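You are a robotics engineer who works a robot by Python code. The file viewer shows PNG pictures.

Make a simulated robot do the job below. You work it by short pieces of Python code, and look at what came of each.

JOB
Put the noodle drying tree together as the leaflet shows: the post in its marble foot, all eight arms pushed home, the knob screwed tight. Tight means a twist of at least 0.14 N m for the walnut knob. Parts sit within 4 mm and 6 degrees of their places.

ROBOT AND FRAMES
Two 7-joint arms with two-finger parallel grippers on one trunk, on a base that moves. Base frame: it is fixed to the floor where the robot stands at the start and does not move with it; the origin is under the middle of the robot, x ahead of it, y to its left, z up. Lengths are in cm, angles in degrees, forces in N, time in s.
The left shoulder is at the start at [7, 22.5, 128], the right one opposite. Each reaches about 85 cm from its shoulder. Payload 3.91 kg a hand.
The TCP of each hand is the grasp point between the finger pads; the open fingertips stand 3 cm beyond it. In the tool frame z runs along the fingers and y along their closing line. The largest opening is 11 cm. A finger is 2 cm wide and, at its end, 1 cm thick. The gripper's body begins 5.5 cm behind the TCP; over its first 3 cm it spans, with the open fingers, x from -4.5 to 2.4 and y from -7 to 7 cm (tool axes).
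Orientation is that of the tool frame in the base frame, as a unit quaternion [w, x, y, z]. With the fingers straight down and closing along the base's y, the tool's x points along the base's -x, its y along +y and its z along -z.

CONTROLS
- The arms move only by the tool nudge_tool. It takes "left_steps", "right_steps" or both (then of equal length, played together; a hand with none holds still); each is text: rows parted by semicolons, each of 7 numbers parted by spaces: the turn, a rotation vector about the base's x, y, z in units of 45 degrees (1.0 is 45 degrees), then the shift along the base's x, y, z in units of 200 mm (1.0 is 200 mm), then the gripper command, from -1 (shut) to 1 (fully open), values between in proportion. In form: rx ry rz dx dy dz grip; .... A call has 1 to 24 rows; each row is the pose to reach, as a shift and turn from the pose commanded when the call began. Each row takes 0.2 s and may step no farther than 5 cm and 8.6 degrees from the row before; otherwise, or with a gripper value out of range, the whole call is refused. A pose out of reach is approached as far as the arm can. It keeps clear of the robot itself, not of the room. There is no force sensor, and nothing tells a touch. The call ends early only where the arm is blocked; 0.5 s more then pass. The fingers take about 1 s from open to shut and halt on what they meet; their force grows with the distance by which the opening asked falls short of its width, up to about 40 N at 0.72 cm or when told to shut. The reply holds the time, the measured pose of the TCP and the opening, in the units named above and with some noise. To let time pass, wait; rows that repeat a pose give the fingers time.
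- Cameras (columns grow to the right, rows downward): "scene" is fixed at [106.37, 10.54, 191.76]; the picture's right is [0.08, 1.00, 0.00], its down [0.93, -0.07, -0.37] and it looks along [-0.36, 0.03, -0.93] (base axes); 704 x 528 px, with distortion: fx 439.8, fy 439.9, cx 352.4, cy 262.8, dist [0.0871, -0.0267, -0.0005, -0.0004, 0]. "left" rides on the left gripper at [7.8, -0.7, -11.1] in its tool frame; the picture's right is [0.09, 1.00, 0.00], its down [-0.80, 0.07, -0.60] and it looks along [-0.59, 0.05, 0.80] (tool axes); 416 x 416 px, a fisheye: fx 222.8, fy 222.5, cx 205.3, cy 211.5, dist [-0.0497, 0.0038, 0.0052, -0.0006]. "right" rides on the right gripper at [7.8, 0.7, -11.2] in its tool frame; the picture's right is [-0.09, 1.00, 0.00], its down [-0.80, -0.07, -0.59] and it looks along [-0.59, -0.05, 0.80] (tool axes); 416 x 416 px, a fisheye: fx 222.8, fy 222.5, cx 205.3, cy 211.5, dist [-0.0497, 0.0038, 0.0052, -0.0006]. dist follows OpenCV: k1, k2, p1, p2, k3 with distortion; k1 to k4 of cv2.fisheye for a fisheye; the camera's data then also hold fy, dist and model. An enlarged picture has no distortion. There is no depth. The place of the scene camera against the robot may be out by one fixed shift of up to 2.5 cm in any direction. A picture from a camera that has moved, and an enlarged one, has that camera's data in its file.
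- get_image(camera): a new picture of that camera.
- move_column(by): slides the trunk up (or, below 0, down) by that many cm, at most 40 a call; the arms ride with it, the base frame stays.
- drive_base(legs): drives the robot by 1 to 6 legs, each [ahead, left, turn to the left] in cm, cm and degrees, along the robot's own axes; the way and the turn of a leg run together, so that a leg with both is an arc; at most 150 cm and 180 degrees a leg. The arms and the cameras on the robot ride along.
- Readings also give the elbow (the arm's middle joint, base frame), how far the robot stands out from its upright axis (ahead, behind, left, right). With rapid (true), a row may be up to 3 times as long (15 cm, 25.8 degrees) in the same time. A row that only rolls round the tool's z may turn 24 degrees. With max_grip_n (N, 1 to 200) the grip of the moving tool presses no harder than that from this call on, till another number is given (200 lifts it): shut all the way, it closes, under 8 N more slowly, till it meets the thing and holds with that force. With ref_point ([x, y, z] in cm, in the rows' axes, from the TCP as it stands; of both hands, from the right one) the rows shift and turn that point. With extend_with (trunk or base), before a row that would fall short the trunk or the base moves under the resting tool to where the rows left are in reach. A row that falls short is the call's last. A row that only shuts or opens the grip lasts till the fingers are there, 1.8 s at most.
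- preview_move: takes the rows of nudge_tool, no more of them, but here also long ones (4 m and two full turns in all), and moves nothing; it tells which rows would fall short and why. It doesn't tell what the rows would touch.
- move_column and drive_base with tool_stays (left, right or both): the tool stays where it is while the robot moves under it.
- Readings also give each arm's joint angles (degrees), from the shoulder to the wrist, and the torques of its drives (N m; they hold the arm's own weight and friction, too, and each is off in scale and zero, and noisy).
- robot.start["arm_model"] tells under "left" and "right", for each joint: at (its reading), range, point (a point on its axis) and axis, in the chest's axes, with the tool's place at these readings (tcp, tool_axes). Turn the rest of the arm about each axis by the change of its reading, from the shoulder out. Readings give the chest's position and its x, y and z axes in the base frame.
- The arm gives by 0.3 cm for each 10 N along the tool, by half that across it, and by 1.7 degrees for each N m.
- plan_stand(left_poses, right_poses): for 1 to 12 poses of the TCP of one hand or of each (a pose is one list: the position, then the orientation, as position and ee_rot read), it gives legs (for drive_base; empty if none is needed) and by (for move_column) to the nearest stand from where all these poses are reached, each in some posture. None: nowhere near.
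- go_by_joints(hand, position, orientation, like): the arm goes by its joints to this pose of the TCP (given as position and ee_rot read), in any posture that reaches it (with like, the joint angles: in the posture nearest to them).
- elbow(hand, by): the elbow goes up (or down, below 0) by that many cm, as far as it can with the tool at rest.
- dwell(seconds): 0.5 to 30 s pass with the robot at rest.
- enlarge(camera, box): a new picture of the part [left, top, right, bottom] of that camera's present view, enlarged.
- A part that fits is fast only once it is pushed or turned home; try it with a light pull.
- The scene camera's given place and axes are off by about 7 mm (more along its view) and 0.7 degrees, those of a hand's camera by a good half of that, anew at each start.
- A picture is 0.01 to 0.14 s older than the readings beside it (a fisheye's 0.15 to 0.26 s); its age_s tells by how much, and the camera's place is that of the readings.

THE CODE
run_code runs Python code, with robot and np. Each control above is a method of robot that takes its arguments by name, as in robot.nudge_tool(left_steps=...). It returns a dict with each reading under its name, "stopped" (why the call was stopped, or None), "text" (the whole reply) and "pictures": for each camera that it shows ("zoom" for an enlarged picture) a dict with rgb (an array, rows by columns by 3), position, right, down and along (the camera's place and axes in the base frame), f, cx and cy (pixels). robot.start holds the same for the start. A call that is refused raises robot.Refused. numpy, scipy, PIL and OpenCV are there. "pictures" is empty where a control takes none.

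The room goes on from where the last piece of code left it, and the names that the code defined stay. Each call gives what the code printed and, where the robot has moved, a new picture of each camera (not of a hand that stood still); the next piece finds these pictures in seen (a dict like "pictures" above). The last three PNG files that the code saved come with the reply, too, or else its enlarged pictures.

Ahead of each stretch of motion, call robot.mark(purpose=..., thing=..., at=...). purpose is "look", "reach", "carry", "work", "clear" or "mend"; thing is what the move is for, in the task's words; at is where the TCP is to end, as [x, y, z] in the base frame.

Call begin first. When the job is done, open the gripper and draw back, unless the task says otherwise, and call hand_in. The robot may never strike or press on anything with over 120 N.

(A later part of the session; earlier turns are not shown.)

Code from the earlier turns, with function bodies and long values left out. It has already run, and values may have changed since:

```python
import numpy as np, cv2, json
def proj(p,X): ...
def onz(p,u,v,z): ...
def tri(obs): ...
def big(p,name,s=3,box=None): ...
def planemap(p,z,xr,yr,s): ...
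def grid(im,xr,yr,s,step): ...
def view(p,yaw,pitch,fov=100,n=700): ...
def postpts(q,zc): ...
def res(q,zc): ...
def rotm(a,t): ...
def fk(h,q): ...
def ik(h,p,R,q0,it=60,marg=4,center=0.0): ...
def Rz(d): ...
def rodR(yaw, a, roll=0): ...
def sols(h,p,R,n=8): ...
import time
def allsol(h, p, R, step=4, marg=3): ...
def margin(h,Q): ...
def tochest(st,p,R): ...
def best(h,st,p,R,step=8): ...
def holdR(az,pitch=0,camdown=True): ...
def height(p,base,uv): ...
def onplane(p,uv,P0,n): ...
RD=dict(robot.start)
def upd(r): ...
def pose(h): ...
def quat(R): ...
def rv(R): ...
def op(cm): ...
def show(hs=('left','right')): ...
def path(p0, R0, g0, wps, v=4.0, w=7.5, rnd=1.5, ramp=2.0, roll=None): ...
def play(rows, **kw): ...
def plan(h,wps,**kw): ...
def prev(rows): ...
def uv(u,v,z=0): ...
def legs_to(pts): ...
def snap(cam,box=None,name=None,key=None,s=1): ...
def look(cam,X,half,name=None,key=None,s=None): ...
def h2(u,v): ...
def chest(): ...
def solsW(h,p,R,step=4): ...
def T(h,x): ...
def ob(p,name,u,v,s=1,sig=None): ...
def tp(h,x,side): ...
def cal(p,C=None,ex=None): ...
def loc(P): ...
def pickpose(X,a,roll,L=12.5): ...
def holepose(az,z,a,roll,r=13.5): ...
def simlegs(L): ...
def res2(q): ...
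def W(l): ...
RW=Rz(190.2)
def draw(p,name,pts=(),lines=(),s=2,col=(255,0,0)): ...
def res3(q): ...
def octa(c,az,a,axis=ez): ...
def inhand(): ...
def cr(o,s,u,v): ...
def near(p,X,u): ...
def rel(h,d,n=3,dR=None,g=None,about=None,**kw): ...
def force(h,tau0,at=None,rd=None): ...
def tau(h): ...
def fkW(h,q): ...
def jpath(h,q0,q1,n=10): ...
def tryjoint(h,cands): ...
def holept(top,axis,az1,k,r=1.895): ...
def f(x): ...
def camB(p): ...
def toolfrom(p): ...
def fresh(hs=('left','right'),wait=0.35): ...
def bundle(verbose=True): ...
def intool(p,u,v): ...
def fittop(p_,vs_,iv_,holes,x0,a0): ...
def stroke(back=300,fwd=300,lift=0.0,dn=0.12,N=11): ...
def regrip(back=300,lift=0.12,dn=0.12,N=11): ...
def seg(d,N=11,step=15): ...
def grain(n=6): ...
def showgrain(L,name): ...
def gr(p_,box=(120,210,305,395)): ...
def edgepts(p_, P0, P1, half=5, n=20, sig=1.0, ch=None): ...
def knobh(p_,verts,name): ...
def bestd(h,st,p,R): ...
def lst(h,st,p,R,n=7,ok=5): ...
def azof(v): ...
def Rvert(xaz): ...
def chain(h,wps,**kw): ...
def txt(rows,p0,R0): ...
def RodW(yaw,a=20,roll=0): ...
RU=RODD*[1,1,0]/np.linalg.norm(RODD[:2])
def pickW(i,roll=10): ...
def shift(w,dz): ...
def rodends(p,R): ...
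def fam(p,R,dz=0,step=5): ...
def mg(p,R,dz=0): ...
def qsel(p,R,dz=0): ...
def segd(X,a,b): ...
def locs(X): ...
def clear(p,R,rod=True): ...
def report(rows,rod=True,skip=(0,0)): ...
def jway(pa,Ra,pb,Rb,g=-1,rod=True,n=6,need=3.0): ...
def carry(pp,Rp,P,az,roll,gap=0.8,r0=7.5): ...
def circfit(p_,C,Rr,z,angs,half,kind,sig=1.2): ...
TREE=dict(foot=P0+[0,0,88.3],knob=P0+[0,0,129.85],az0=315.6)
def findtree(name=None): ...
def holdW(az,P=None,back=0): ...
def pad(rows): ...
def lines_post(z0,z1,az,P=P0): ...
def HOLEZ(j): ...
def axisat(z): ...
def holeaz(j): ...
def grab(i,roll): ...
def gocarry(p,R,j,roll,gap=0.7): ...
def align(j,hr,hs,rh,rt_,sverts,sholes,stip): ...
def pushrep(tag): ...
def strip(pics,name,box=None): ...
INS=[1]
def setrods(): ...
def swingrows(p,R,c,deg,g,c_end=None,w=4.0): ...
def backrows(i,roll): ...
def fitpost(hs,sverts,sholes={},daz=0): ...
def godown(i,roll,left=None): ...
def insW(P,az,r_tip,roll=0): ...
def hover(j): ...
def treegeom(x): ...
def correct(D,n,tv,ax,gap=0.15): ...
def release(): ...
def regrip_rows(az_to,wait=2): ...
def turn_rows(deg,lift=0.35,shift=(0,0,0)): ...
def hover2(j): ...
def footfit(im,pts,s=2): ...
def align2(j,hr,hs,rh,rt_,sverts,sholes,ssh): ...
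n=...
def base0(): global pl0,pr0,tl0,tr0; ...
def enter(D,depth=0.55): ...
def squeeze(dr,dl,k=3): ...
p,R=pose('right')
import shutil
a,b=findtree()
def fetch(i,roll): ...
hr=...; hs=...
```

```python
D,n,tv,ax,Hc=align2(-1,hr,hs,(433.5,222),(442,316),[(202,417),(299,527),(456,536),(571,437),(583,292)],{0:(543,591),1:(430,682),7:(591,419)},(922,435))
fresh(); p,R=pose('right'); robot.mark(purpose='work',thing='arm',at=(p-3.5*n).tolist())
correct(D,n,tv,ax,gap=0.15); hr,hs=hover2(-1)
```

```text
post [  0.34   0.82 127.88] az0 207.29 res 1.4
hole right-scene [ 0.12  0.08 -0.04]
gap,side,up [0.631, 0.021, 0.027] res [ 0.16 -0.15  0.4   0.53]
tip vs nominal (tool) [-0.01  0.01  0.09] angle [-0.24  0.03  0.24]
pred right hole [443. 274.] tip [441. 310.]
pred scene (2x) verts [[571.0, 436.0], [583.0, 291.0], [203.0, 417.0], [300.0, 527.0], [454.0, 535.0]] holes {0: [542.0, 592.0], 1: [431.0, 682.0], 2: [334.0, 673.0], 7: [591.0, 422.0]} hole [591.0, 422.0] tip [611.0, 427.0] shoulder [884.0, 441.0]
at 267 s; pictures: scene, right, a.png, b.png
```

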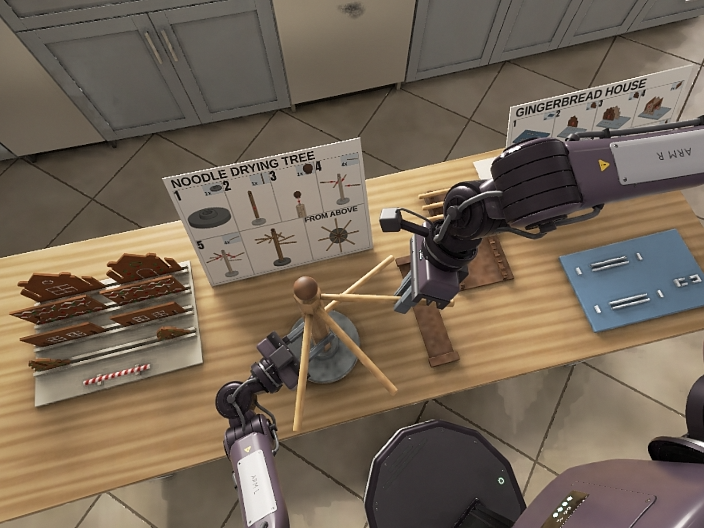

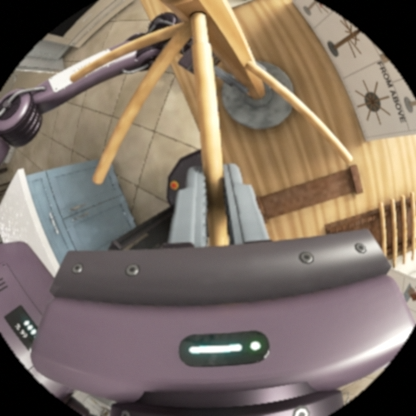

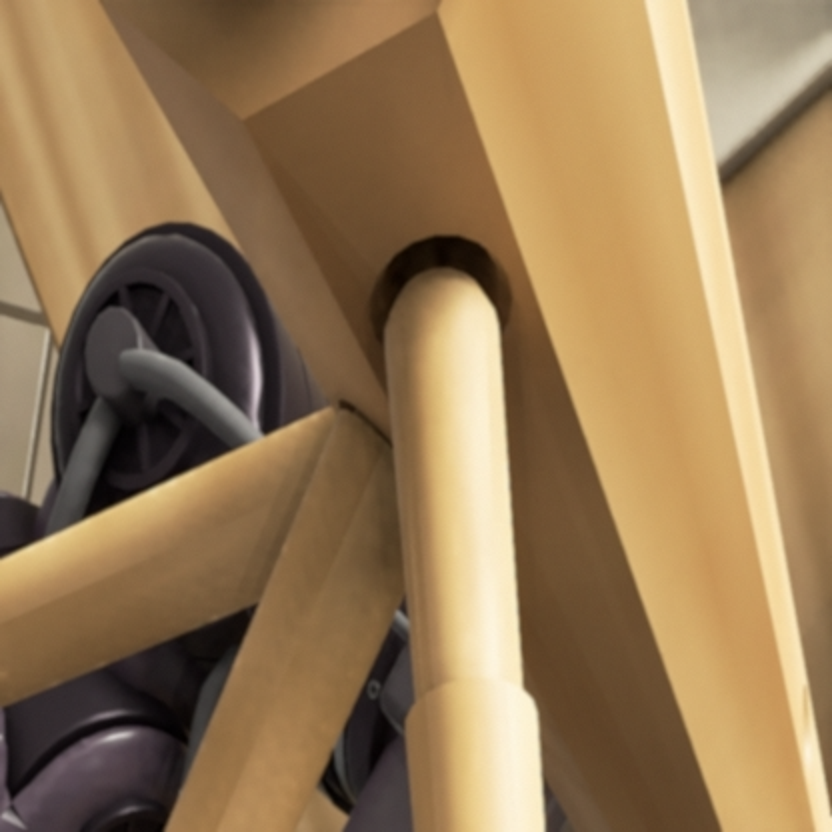

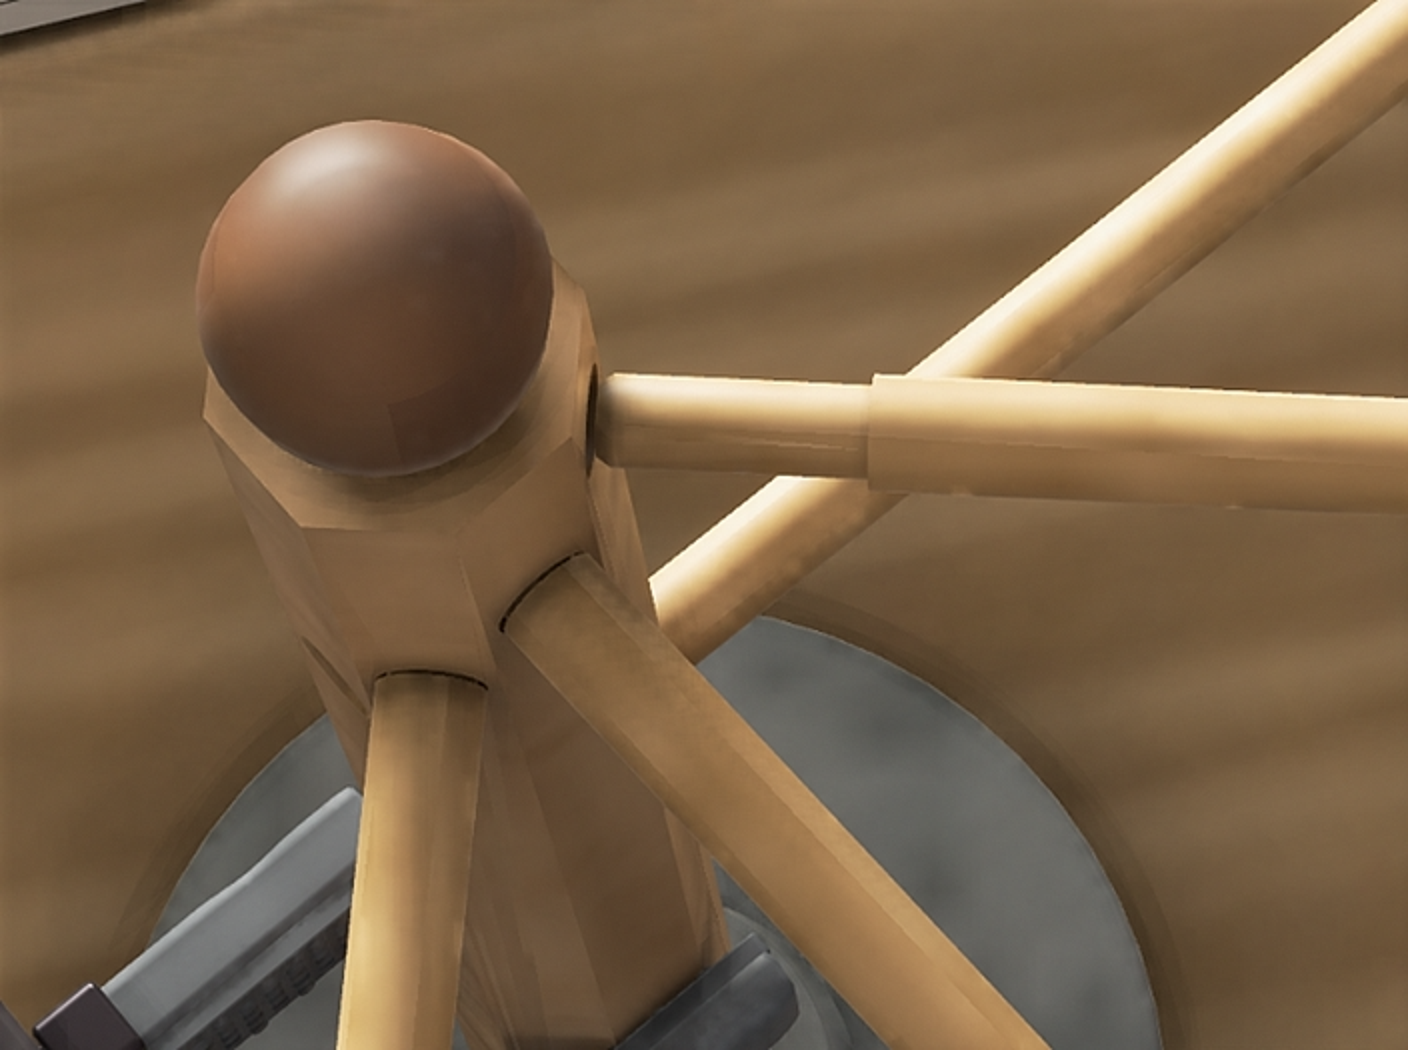

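```python
D,n,tv,ax,Hc=align2(-1,hr,hs,(441,312),(442,316),[(202,417),(299,527),(456,536),(571,437),(583,292)],{0:(543,591),1:(430,682),7:(591,419)},(871,432))
def pushin(D,j,extra=0.9):
    F=enter(D)
    if F<3.5:
        p,R=pose('right'); L=2.9-0.55+extra; t=np.r_[0.5,1,1,1,1,.8,.5].cumsum(); t/=t[-1]
        play({'right':[(p-n*L*x,R,-1) for x in t]+[(p-n*L,R,-1)]}); F=pushrep('home')
    time.sleep(.4); return hover2(j)
if abs(D[1])<0.1 and abs(D[2])<0.1: hr,hs=pushin(D,-1)
```

```text
post [  0.34   0.82 127.88] az0 207.29 res 1.4
hole right-scene [ 0.1   0.15 -0.1 ]
gap,side,up [0.081, 0.029, 0.069] res [ 0.03 -0.03  0.08  0.1 ]
tip vs nominal (tool) [0.02 0.   0.21] angle [-0.24  0.03  0.29]
entered moved [ 0.65 -0.08 -0.04] F [ 1.59 -0.24 -1.43] | left moved [-0.   -0.01  0.  ] F [-0.37  0.99  0.12]
home moved [ 3.62 -0.06 -0.1 ] F [ 8.64  0.29 -1.86] | left moved [ 0.18 -0.08  0.1 ] F [-6.15 -2.01  3.88]
pred right hole [494. 769.] tip [441. 310.]
pred scene (2x) verts [[571.0, 436.0], [583.0, 291.0], [203.0, 418.0], [300.0, 527.0], [454.0, 535.0]] holes {0: [542.0, 592.0], 1: [431.0, 682.0], 2: [334.0, 673.0], 7: [591.0, 422.0]} hole [591.0, 422.0] tip [274.0, 425.0] shoulder [546.0, 437.0]
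at 270 s; pictures: scene, right, left, a.png, b.png
```

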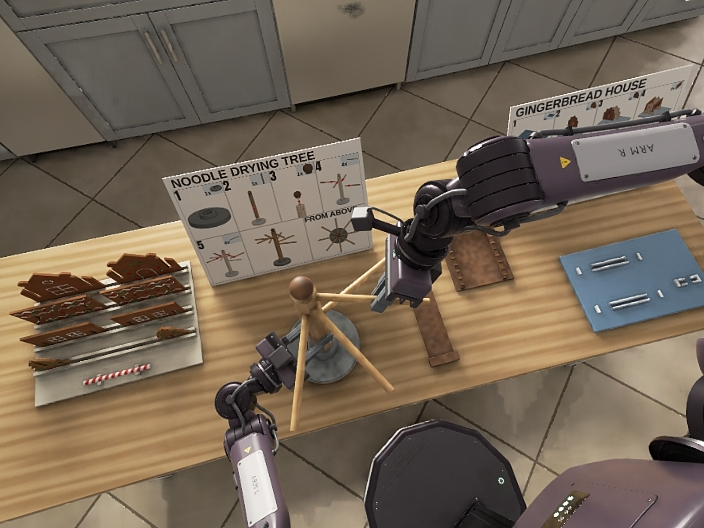

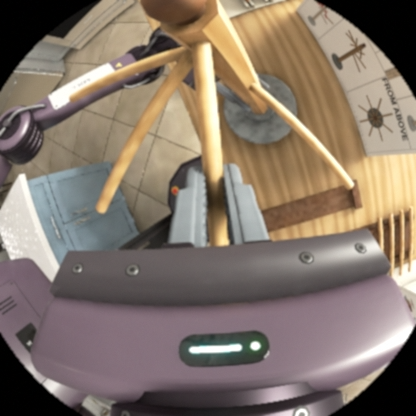

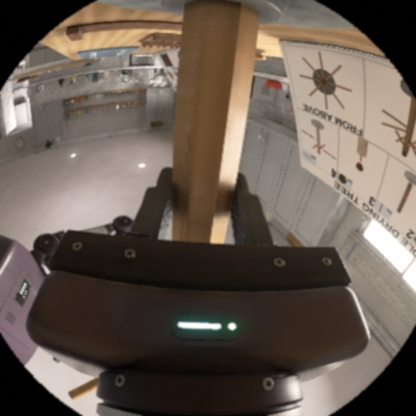

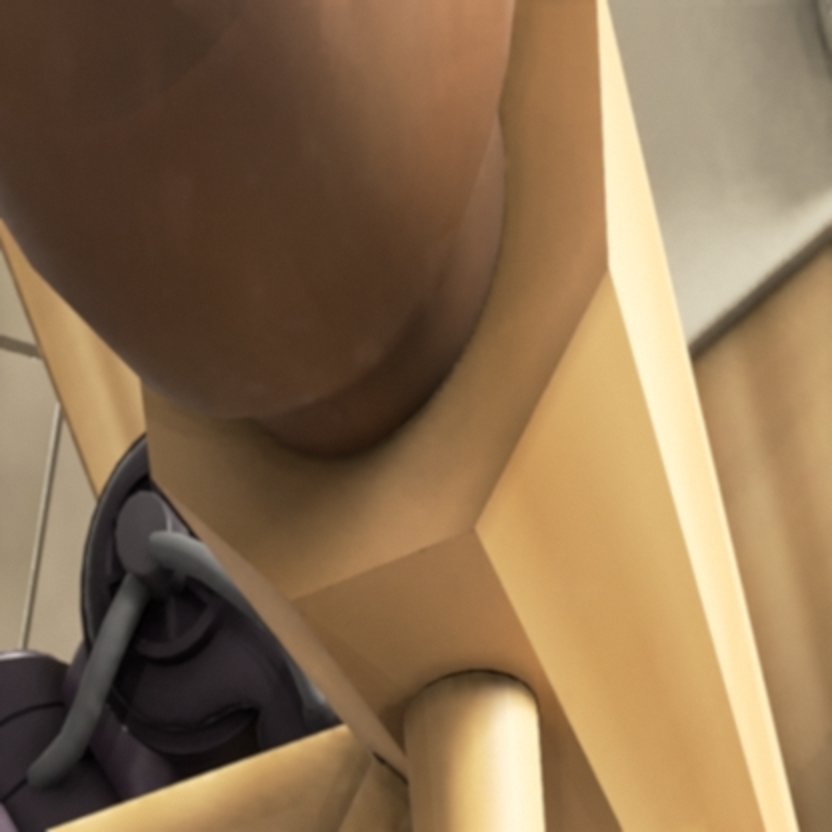

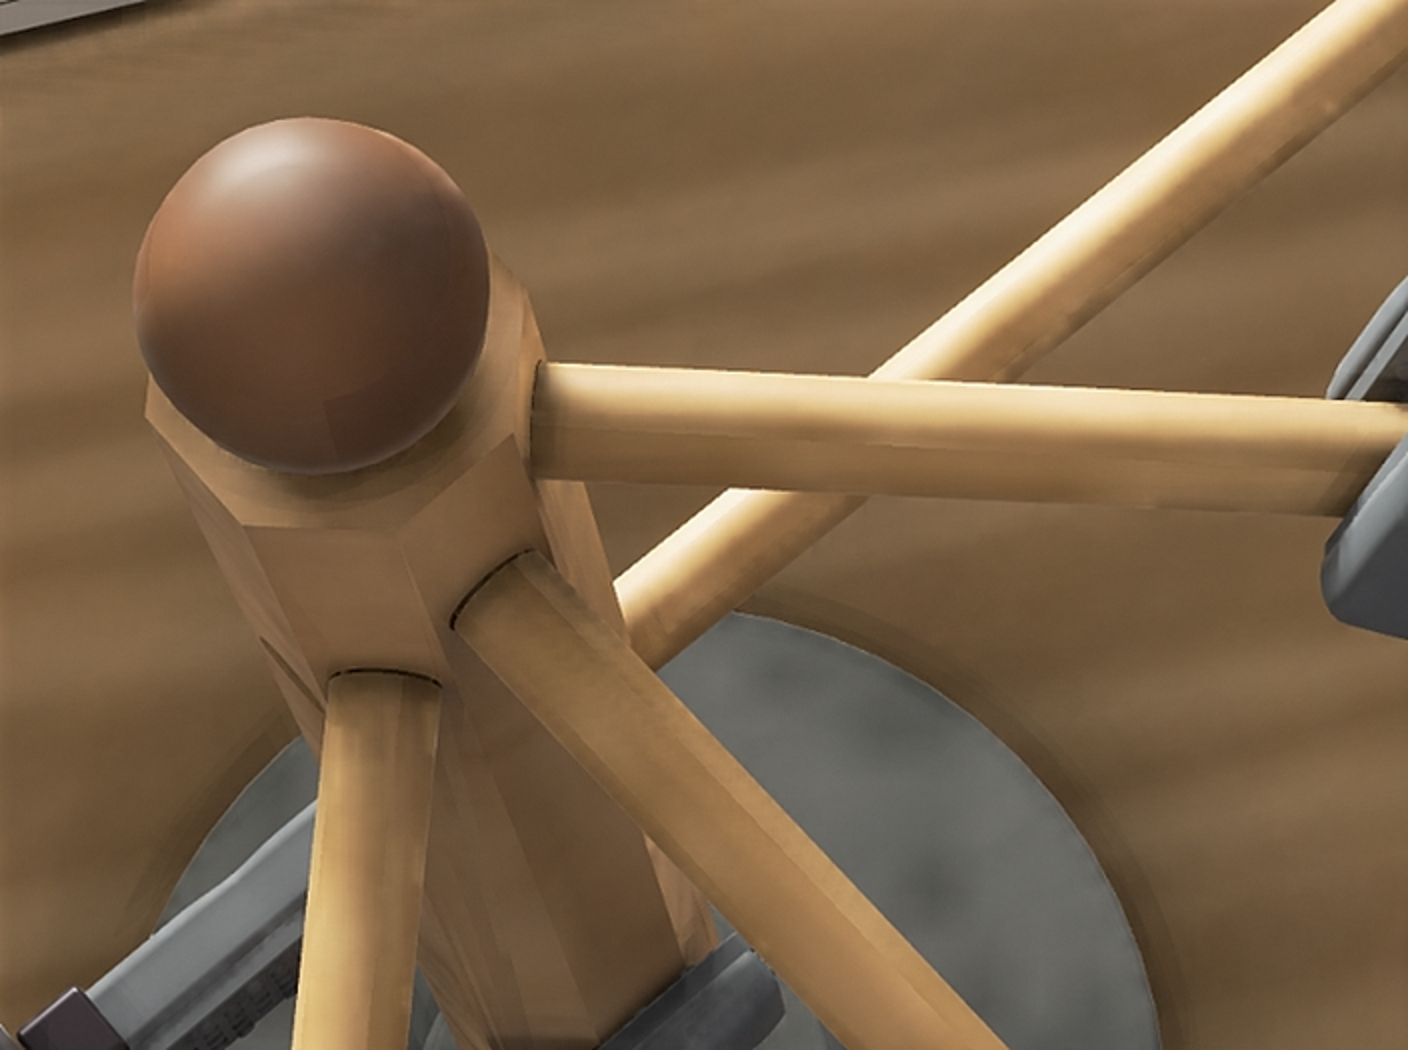

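```python
release(); INS.append(-1); setrods()
ft=TREE['foot'].copy(); a,b=findtree(); TREE['foot']=ft; big(b,'b.png',1)
fresh()
rr=backrows(3,10); ll=regrip_rows(TREE['az0']); print(len(rr),len(ll))
ll=[(pose('left')[0],pose('left')[1],-1)]*2+ll
rows=pad({'right':rr,'left':ll}); t=prev(rows)['text']; print(t[:600])
if 'every row' in t:
    robot.mark(purpose='reach',thing='arm',at=pickW(3,10)[0].tolist()); play(rows); time.sleep(.3)
    print(RD['left_opening'],RD['left_position'],RD['right_position'],RD['left_joint angles'],loc(RD['left_elbow']))
    a,b=findtree('c.png')
```

```text
foot [ 0.36  0.86 88.  ] 2.94 knob [  0.28   0.74 129.85] 0.61
  bulge [0 0 3] clear 2.5 [ 135.   48. -120.  113.  -54.   36.  -54.] [  80.   39. -124.   58.  -62.   -6.   59.]
24 {'post': 5.9, 'rods': 2.3, 'N': 9.8, 'G': 13.9, 'rack': 4.6}
24 22
every row is in reach
every row is in reach
3.75 [87.61, 6.24, 102.2] [60.62, 40.17, 95.35] [31.7, 6.3, -101.5, 62.4, 77.9, -29.3, 41.1] [-40.36   6.91 117.56]
foot [ 0.36  0.87 88.  ] 0.97 knob [  0.34   0.64 129.85] 0.65
at 278 s; pictures: scene, right, left, b.png, c.png
```

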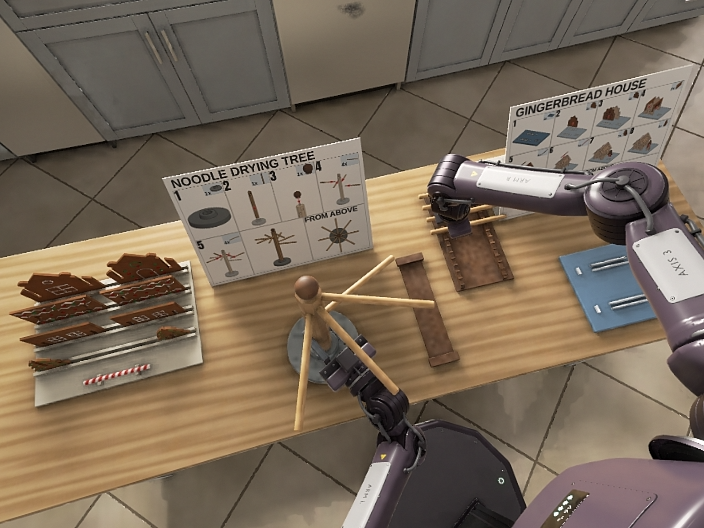

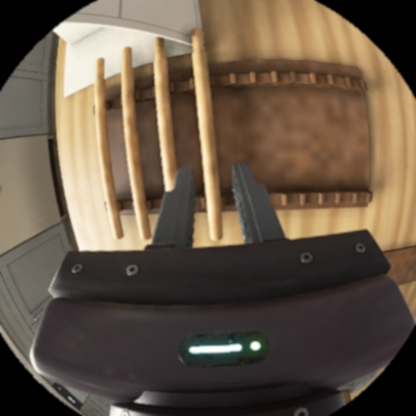

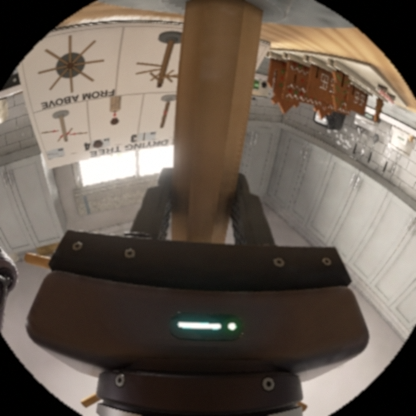

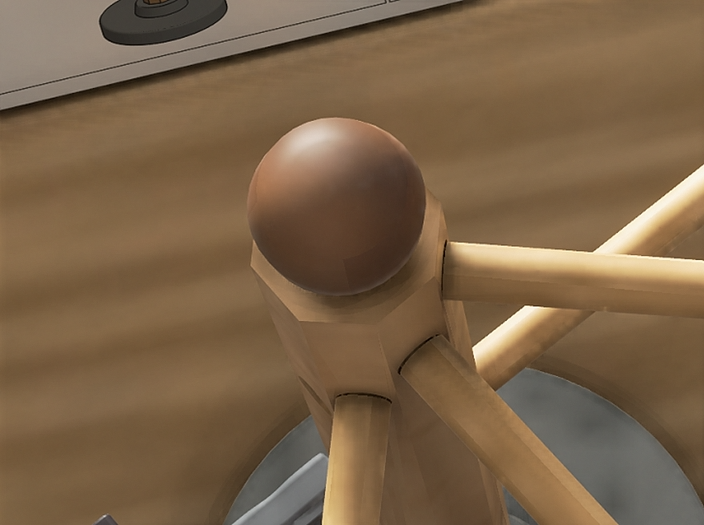

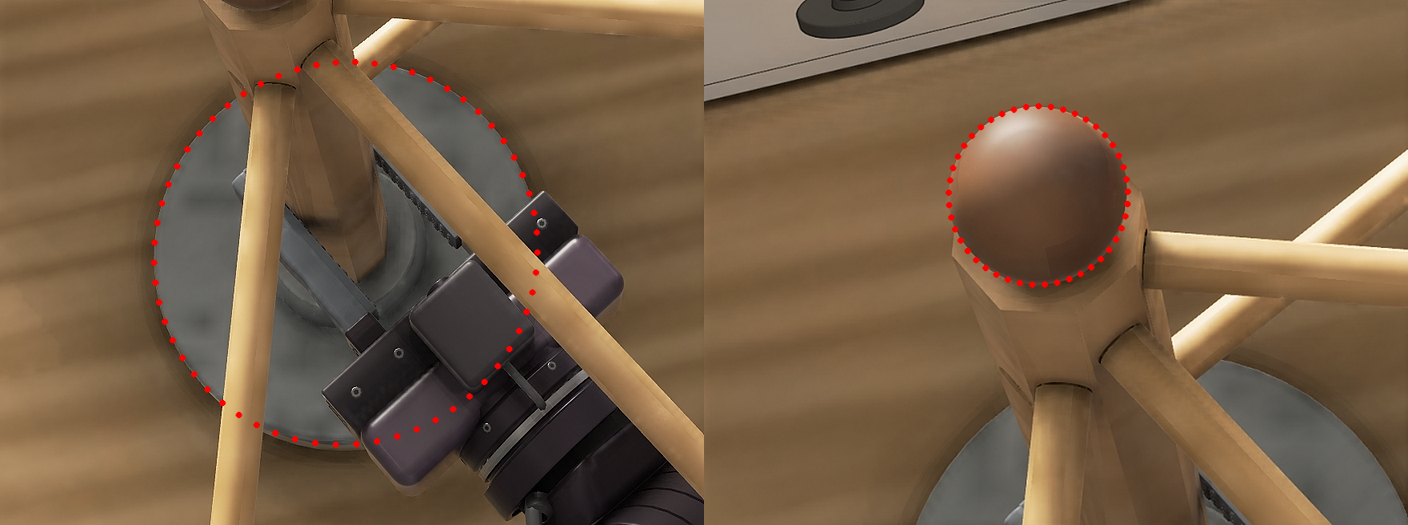

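```python
TREE['foot']=TREE['foot']+RW@np.array([0.04,0,0])
fresh(); ll=turn_rows(-86.5); print(len(ll),prev({'left':ll})['text'][:300])
ok=godown(3,10,left=ll); print(ok,RD['left_opening'],RD['left_position'],azof(-pose('left')[1][:,2]))
if ok: pp,Rp=grab(3,10)
a,b=findtree('c.png'); big(b,'b.png',2); big(snap('right',[120,0,300,180]),'a.png',2)
for i in (3,2,1,0):
    p,R=pickW(i,10); print(i,[round(clear(p+d,R)['G'],1) for d in (np.zeros(3),np.array([0,0,1.6]),np.array([0,0,3.3])-RU*1.75,np.array([0,0,5])-RU*3.5)],loc(rodends(p,R)[0]))
```

```text
every row is in reach
24 every row is in reach
pick error [ 0.15 -0.1   0.03]
True 3.75 [87.66, 4.59, 102.46] 122.17925161851818
grip 1.04 [-0.11 -0.07  0.09]
foot [ 0.45  1.1  88.  ] 1.67 knob [  0.39   1.1  129.85] 0.58
3 [np.float64(0.7), np.float64(1.4), np.float64(2.1), np.float64(3.1)] [ 20.96 -52.9   88.28]
2 [np.float64(1.5), np.float64(0.8), np.float64(0.0), np.float64(0.8)] [ 24.71 -52.94  88.28]
1 [np.float64(4.6), np.float64(3.9), np.float64(3.2), np.float64(2.8)] [ 28.26 -53.03  88.28]
0 [np.float64(4.8), np.float64(4.9), np.float64(6.4), np.float64(5.8)] [ 31.82 -53.13  88.28]
at 284 s; pictures: scene, right, left, c.png, b.png, a.png
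```

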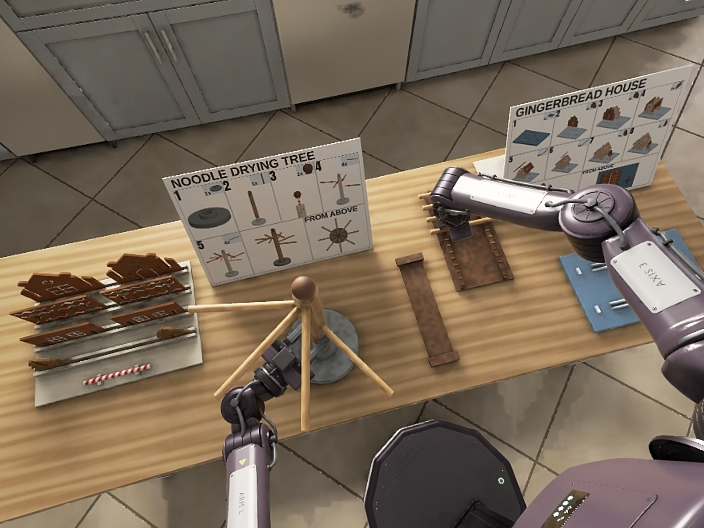

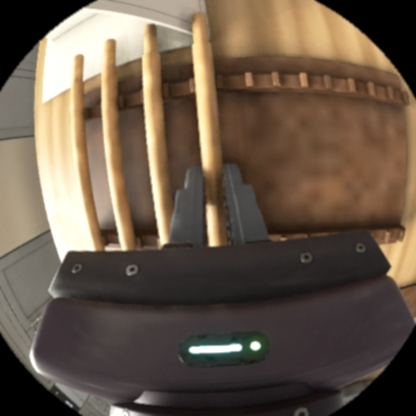

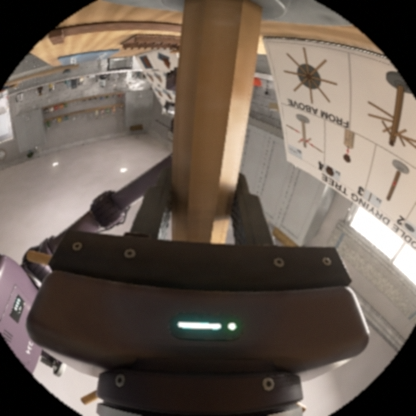

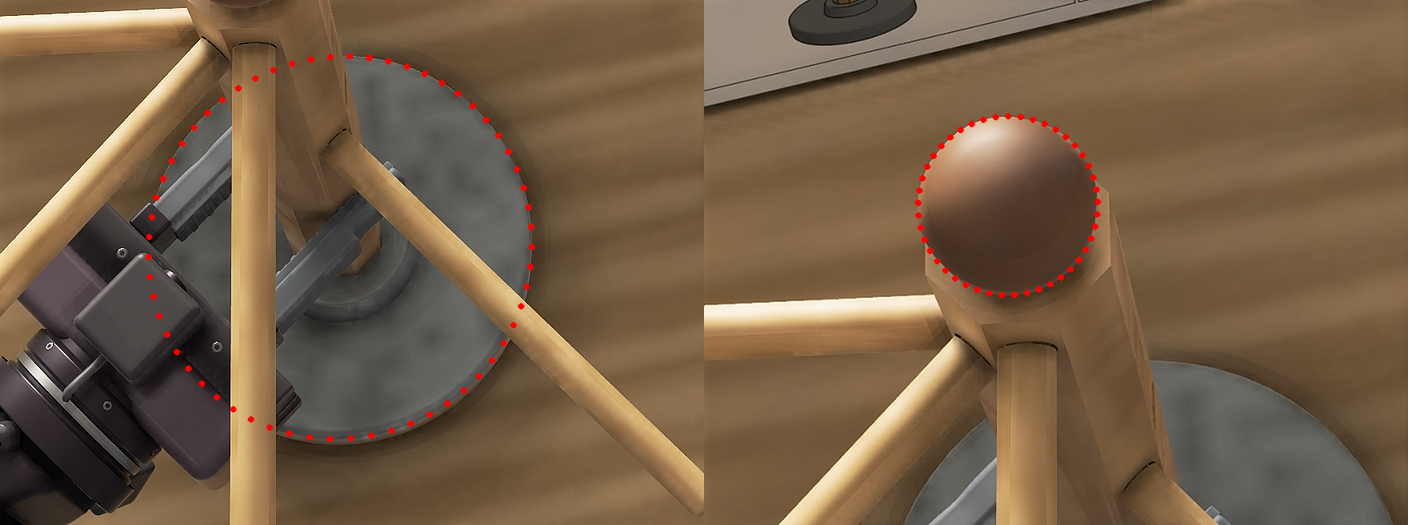

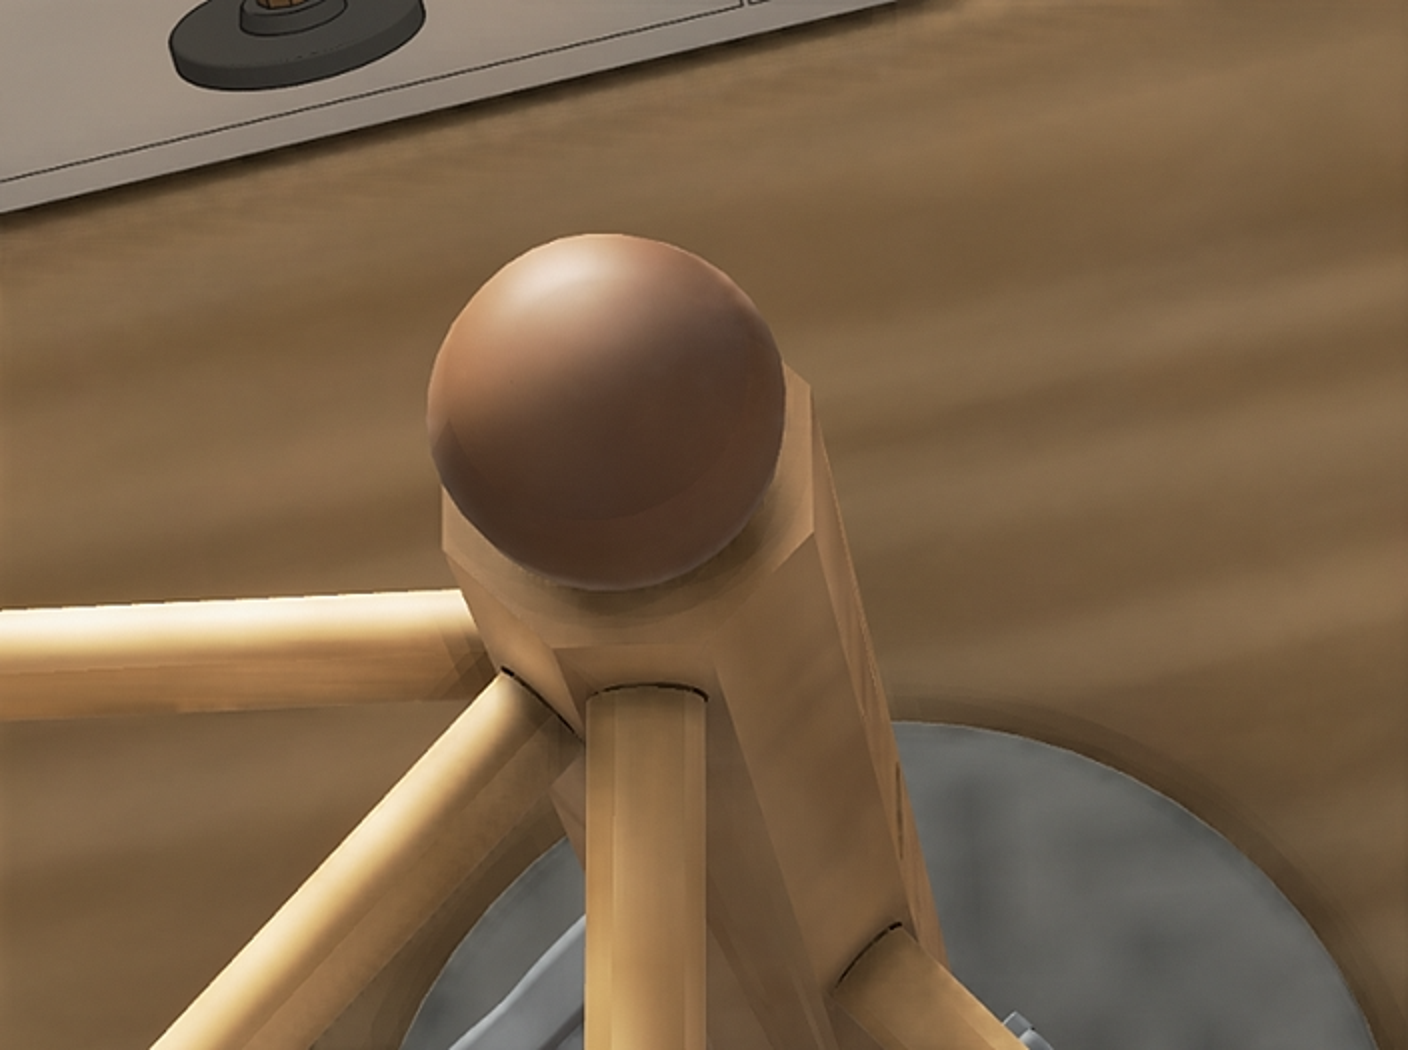

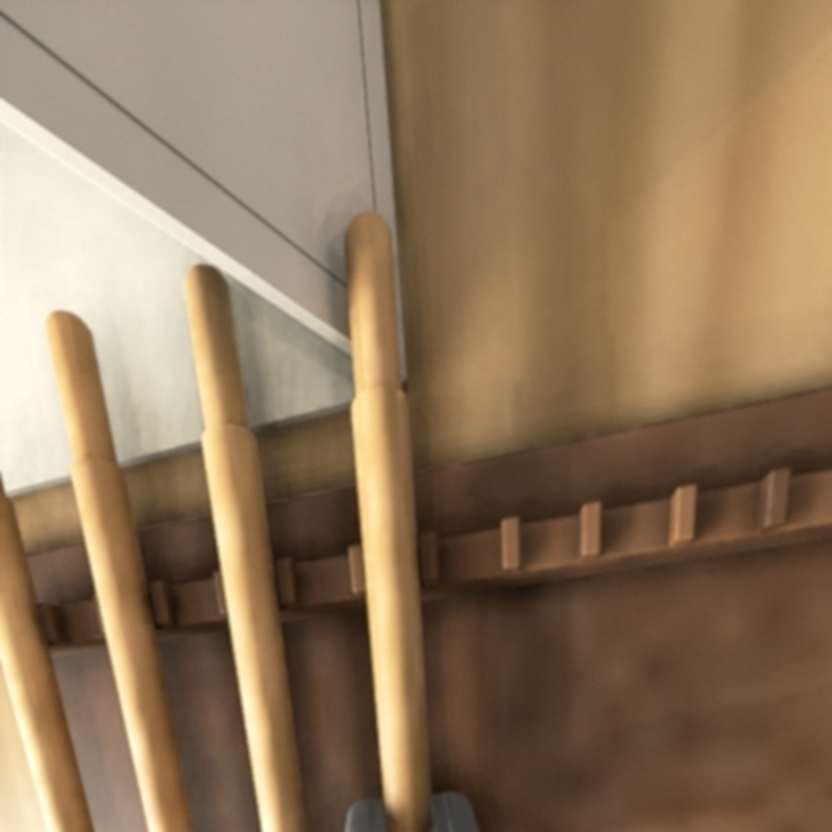

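```python
H2=lambda L:[((x-.5)/2,(y-.5)/2) for x,y in L]
footfit(b,[(893,722),(1050,745),(1200,820),(1300,920),(1375,1045),(560,843),(470,935),(405,1040)])
fitpost(b,H2([(443,548),(553,648),(708,645),(813,532),(811,388)]),{7:H2([(647,697)])[0],6:H2([(866,957)])[0]},-85); setrods()
for j in (5,4):
    az,z=holeaz(j),HOLEZ(j)
    for roll in(-6,0,8,14,20):
        o=[]
        for rt in(7.5,2.4,-1.3):
            p,R=insW(axisat(z),az,rt,roll); o.append(round(mg(p,R),1) if len(fam(p,R)) else -1)
        print(round(az),roll,o,{k:round(float(v),1) for k,v in clear(p,R,False).items()})
fresh(); pp,Rp=pose('right')
if gocarry(pp,Rp,5,12,gap=0.5):
    upd(robot.dwell(seconds=0.5)); hr,hs=hover2(5)
```

```text
foot [ 0.42  1.1  88.  ] [ 0.03  0.02  0.01 -0.05 -0.01 -0.01 -0.02 -0.01]
post [  0.43   1.09 127.88] az0 122.76 res 1.9 tilt 0.02 holes [123, 78, 33, 348, 303, 258, 213, 168]
258 -6 [10, 18, 24] {'post': 2.7, 'rods': 4.0, 'N': 30.5, 'G': 47.6, 'rack': 23.1}
258 0 [13, 20, 26] {'post': 2.6, 'rods': 4.0, 'N': 30.4, 'G': 46.7, 'rack': 23.3}
258 8 [17, 24, 30] {'post': 3.0, 'rods': 4.1, 'N': 29.0, 'G': 45.4, 'rack': 23.0}
258 14 [20, 27, 31] {'post': 3.6, 'rods': 4.2, 'N': 28.1, 'G': 44.3, 'rack': 22.8}
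258 20 [24, 28, 30] {'post': 4.6, 'rods': 4.3, 'N': 27.1, 'G': 43.3, 'rack': 22.6}
303 -6 [22, 28, 29] {'post': 3.3, 'rods': 6.8, 'N': 23.1, 'G': 43.8, 'rack': 25.0}
303 0 [22, 26, 27] {'post': 3.4, 'rods': 6.8, 'N': 22.1, 'G': 43.8, 'rack': 25.2}
303 8 [19, 22, 22] {'post': 3.9, 'rods': 7.2, 'N': 20.9, 'G': 43.8, 'rack': 25.0}
303 14 [14, 19, 20] {'post': 4.6, 'rods': 7.6, 'N': 20.0, 'G': 43.7, 'rack': 24.8}
303 20 [9, 13, 16] {'post': 5.5, 'rods': 8.2, 'N': 18.9, 'G': 43.7, 'rack': 24.6}
  bulge [0 0 3] clear 3.5 [  79.   34. -125.   52.  -62.   -3.   59.] [  96.   67. -102.  124.  -61.    6.  -78.]
32 {'post': 6.0, 'rods': 7.4, 'N': 9.2, 'G': 4.2, 'rack': 3.6}
every row is in reach
pred right hole [439. 201.] tip [441. 310.]
pred scene (2x) verts [[275.0, 342.0], [429.0, 335.0], [537.0, 227.0], [535.0, 82.0], [167.0, 242.0]] holes {0: [267.0, 400.0], 5: [622.0, 505.0], 6: [590.0, 652.0], 7: [373.0, 394.0]} hole [622.0, 505.0] tip [668.0, 513.0] shoulder [903.0, 503.0]
at 293 s; pictures: scene, right, left, a.png, b.png
```

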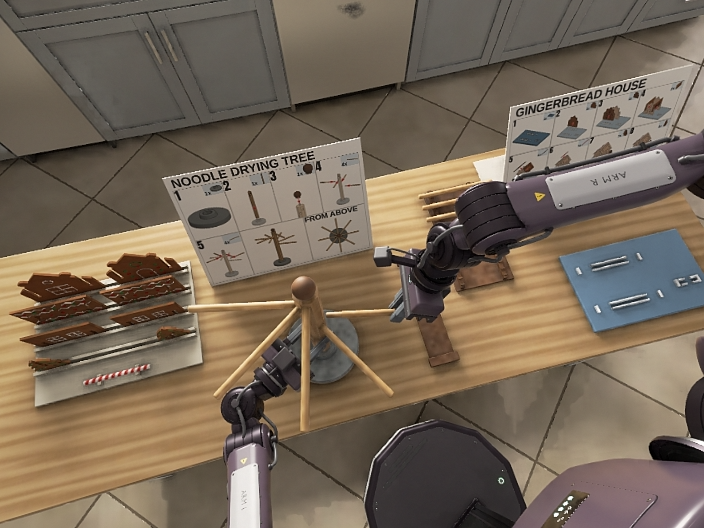

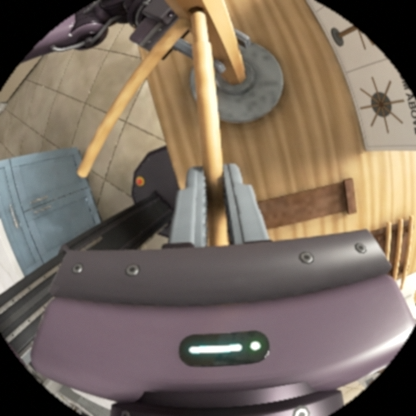

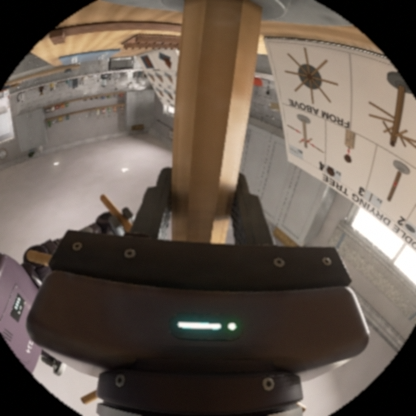

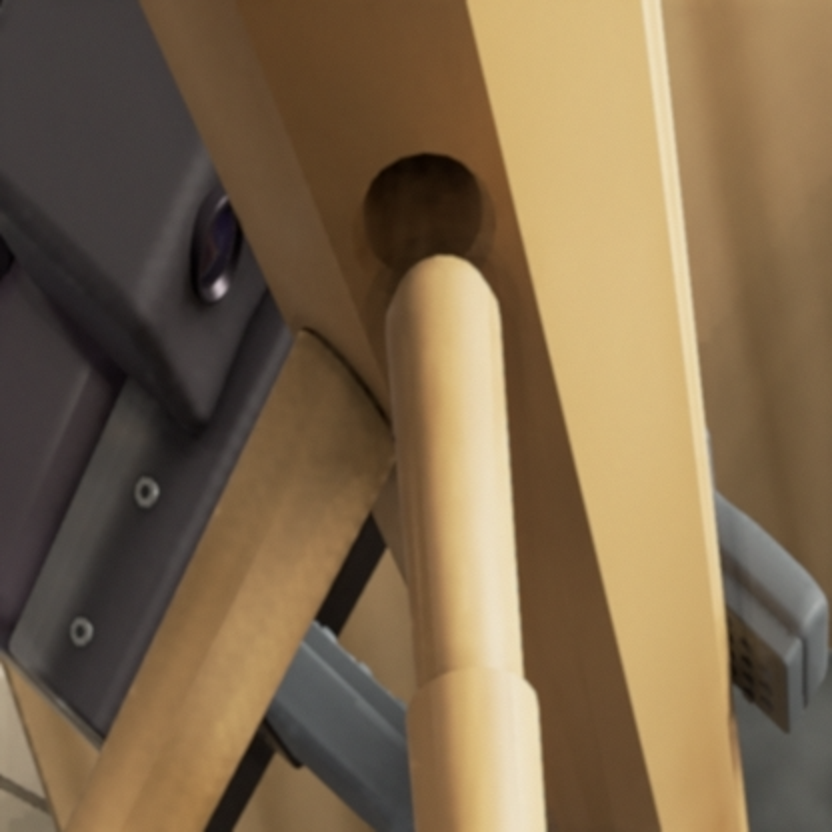

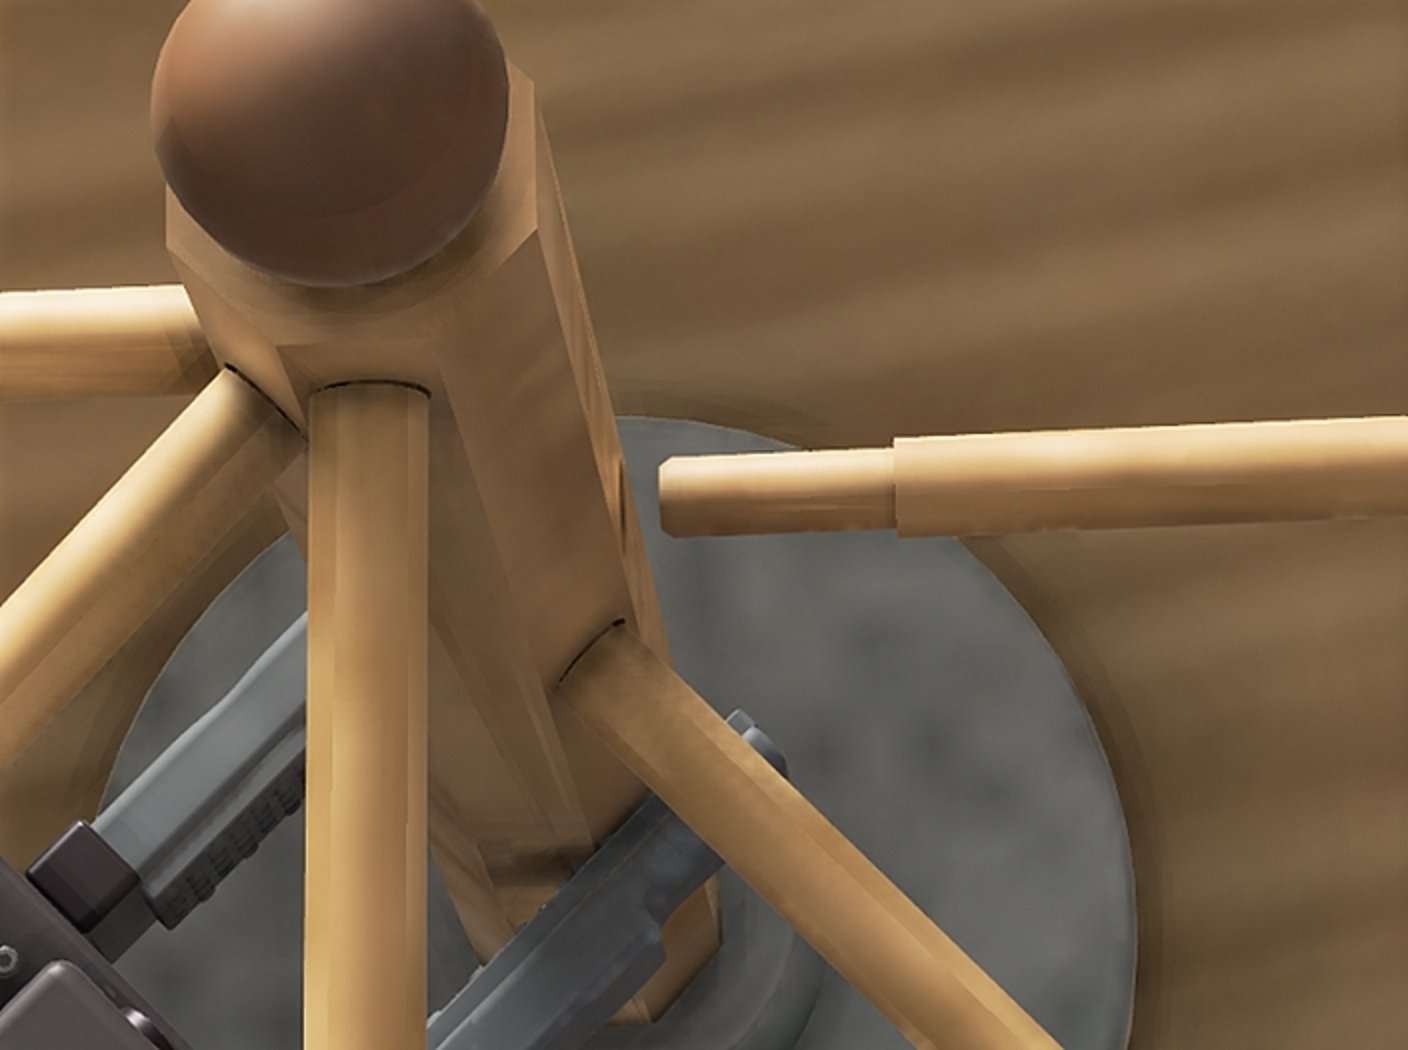

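```python
SV=[(167,244),(276,345),(432,341),(537,229),(535,83)]; SH={5:(623,507),6:(590,654),7:(371,393)}
D,n,tv,ax,Hc=align2(5,hr,hs,(424,230),(444,304),SV,SH,(895.5,487))
fresh(); p,R=pose('right'); robot.mark(purpose='work',thing='arm',at=(p-3.5*n).tolist())
correct(D,n,tv,ax,gap=0.17); hr,hs=hover2(5)
```

```text
post [  0.4    1.09 127.88] az0 122.67 res 1.7
hole right-scene [ 0.14  0.1  -0.05]
gap,side,up [0.467, 0.113, -0.056] res [ 0. -0.  0.  0.]
tip vs nominal (tool) [0.06 0.03 0.13] angle [-0.31  0.01 -0.01]
pred right hole [447. 261.] tip [441. 310.]
pred scene (2x) verts [[276.0, 344.0], [430.0, 338.0], [537.0, 229.0], [535.0, 84.0], [168.0, 244.0]] holes {0: [267.0, 402.0], 5: [622.0, 506.0], 6: [590.0, 653.0], 7: [373.0, 396.0]} hole [622.0, 506.0] tip [648.0, 511.0] shoulder [884.0, 501.0]
at 295 s; pictures: scene, left, a.png, b.png
```

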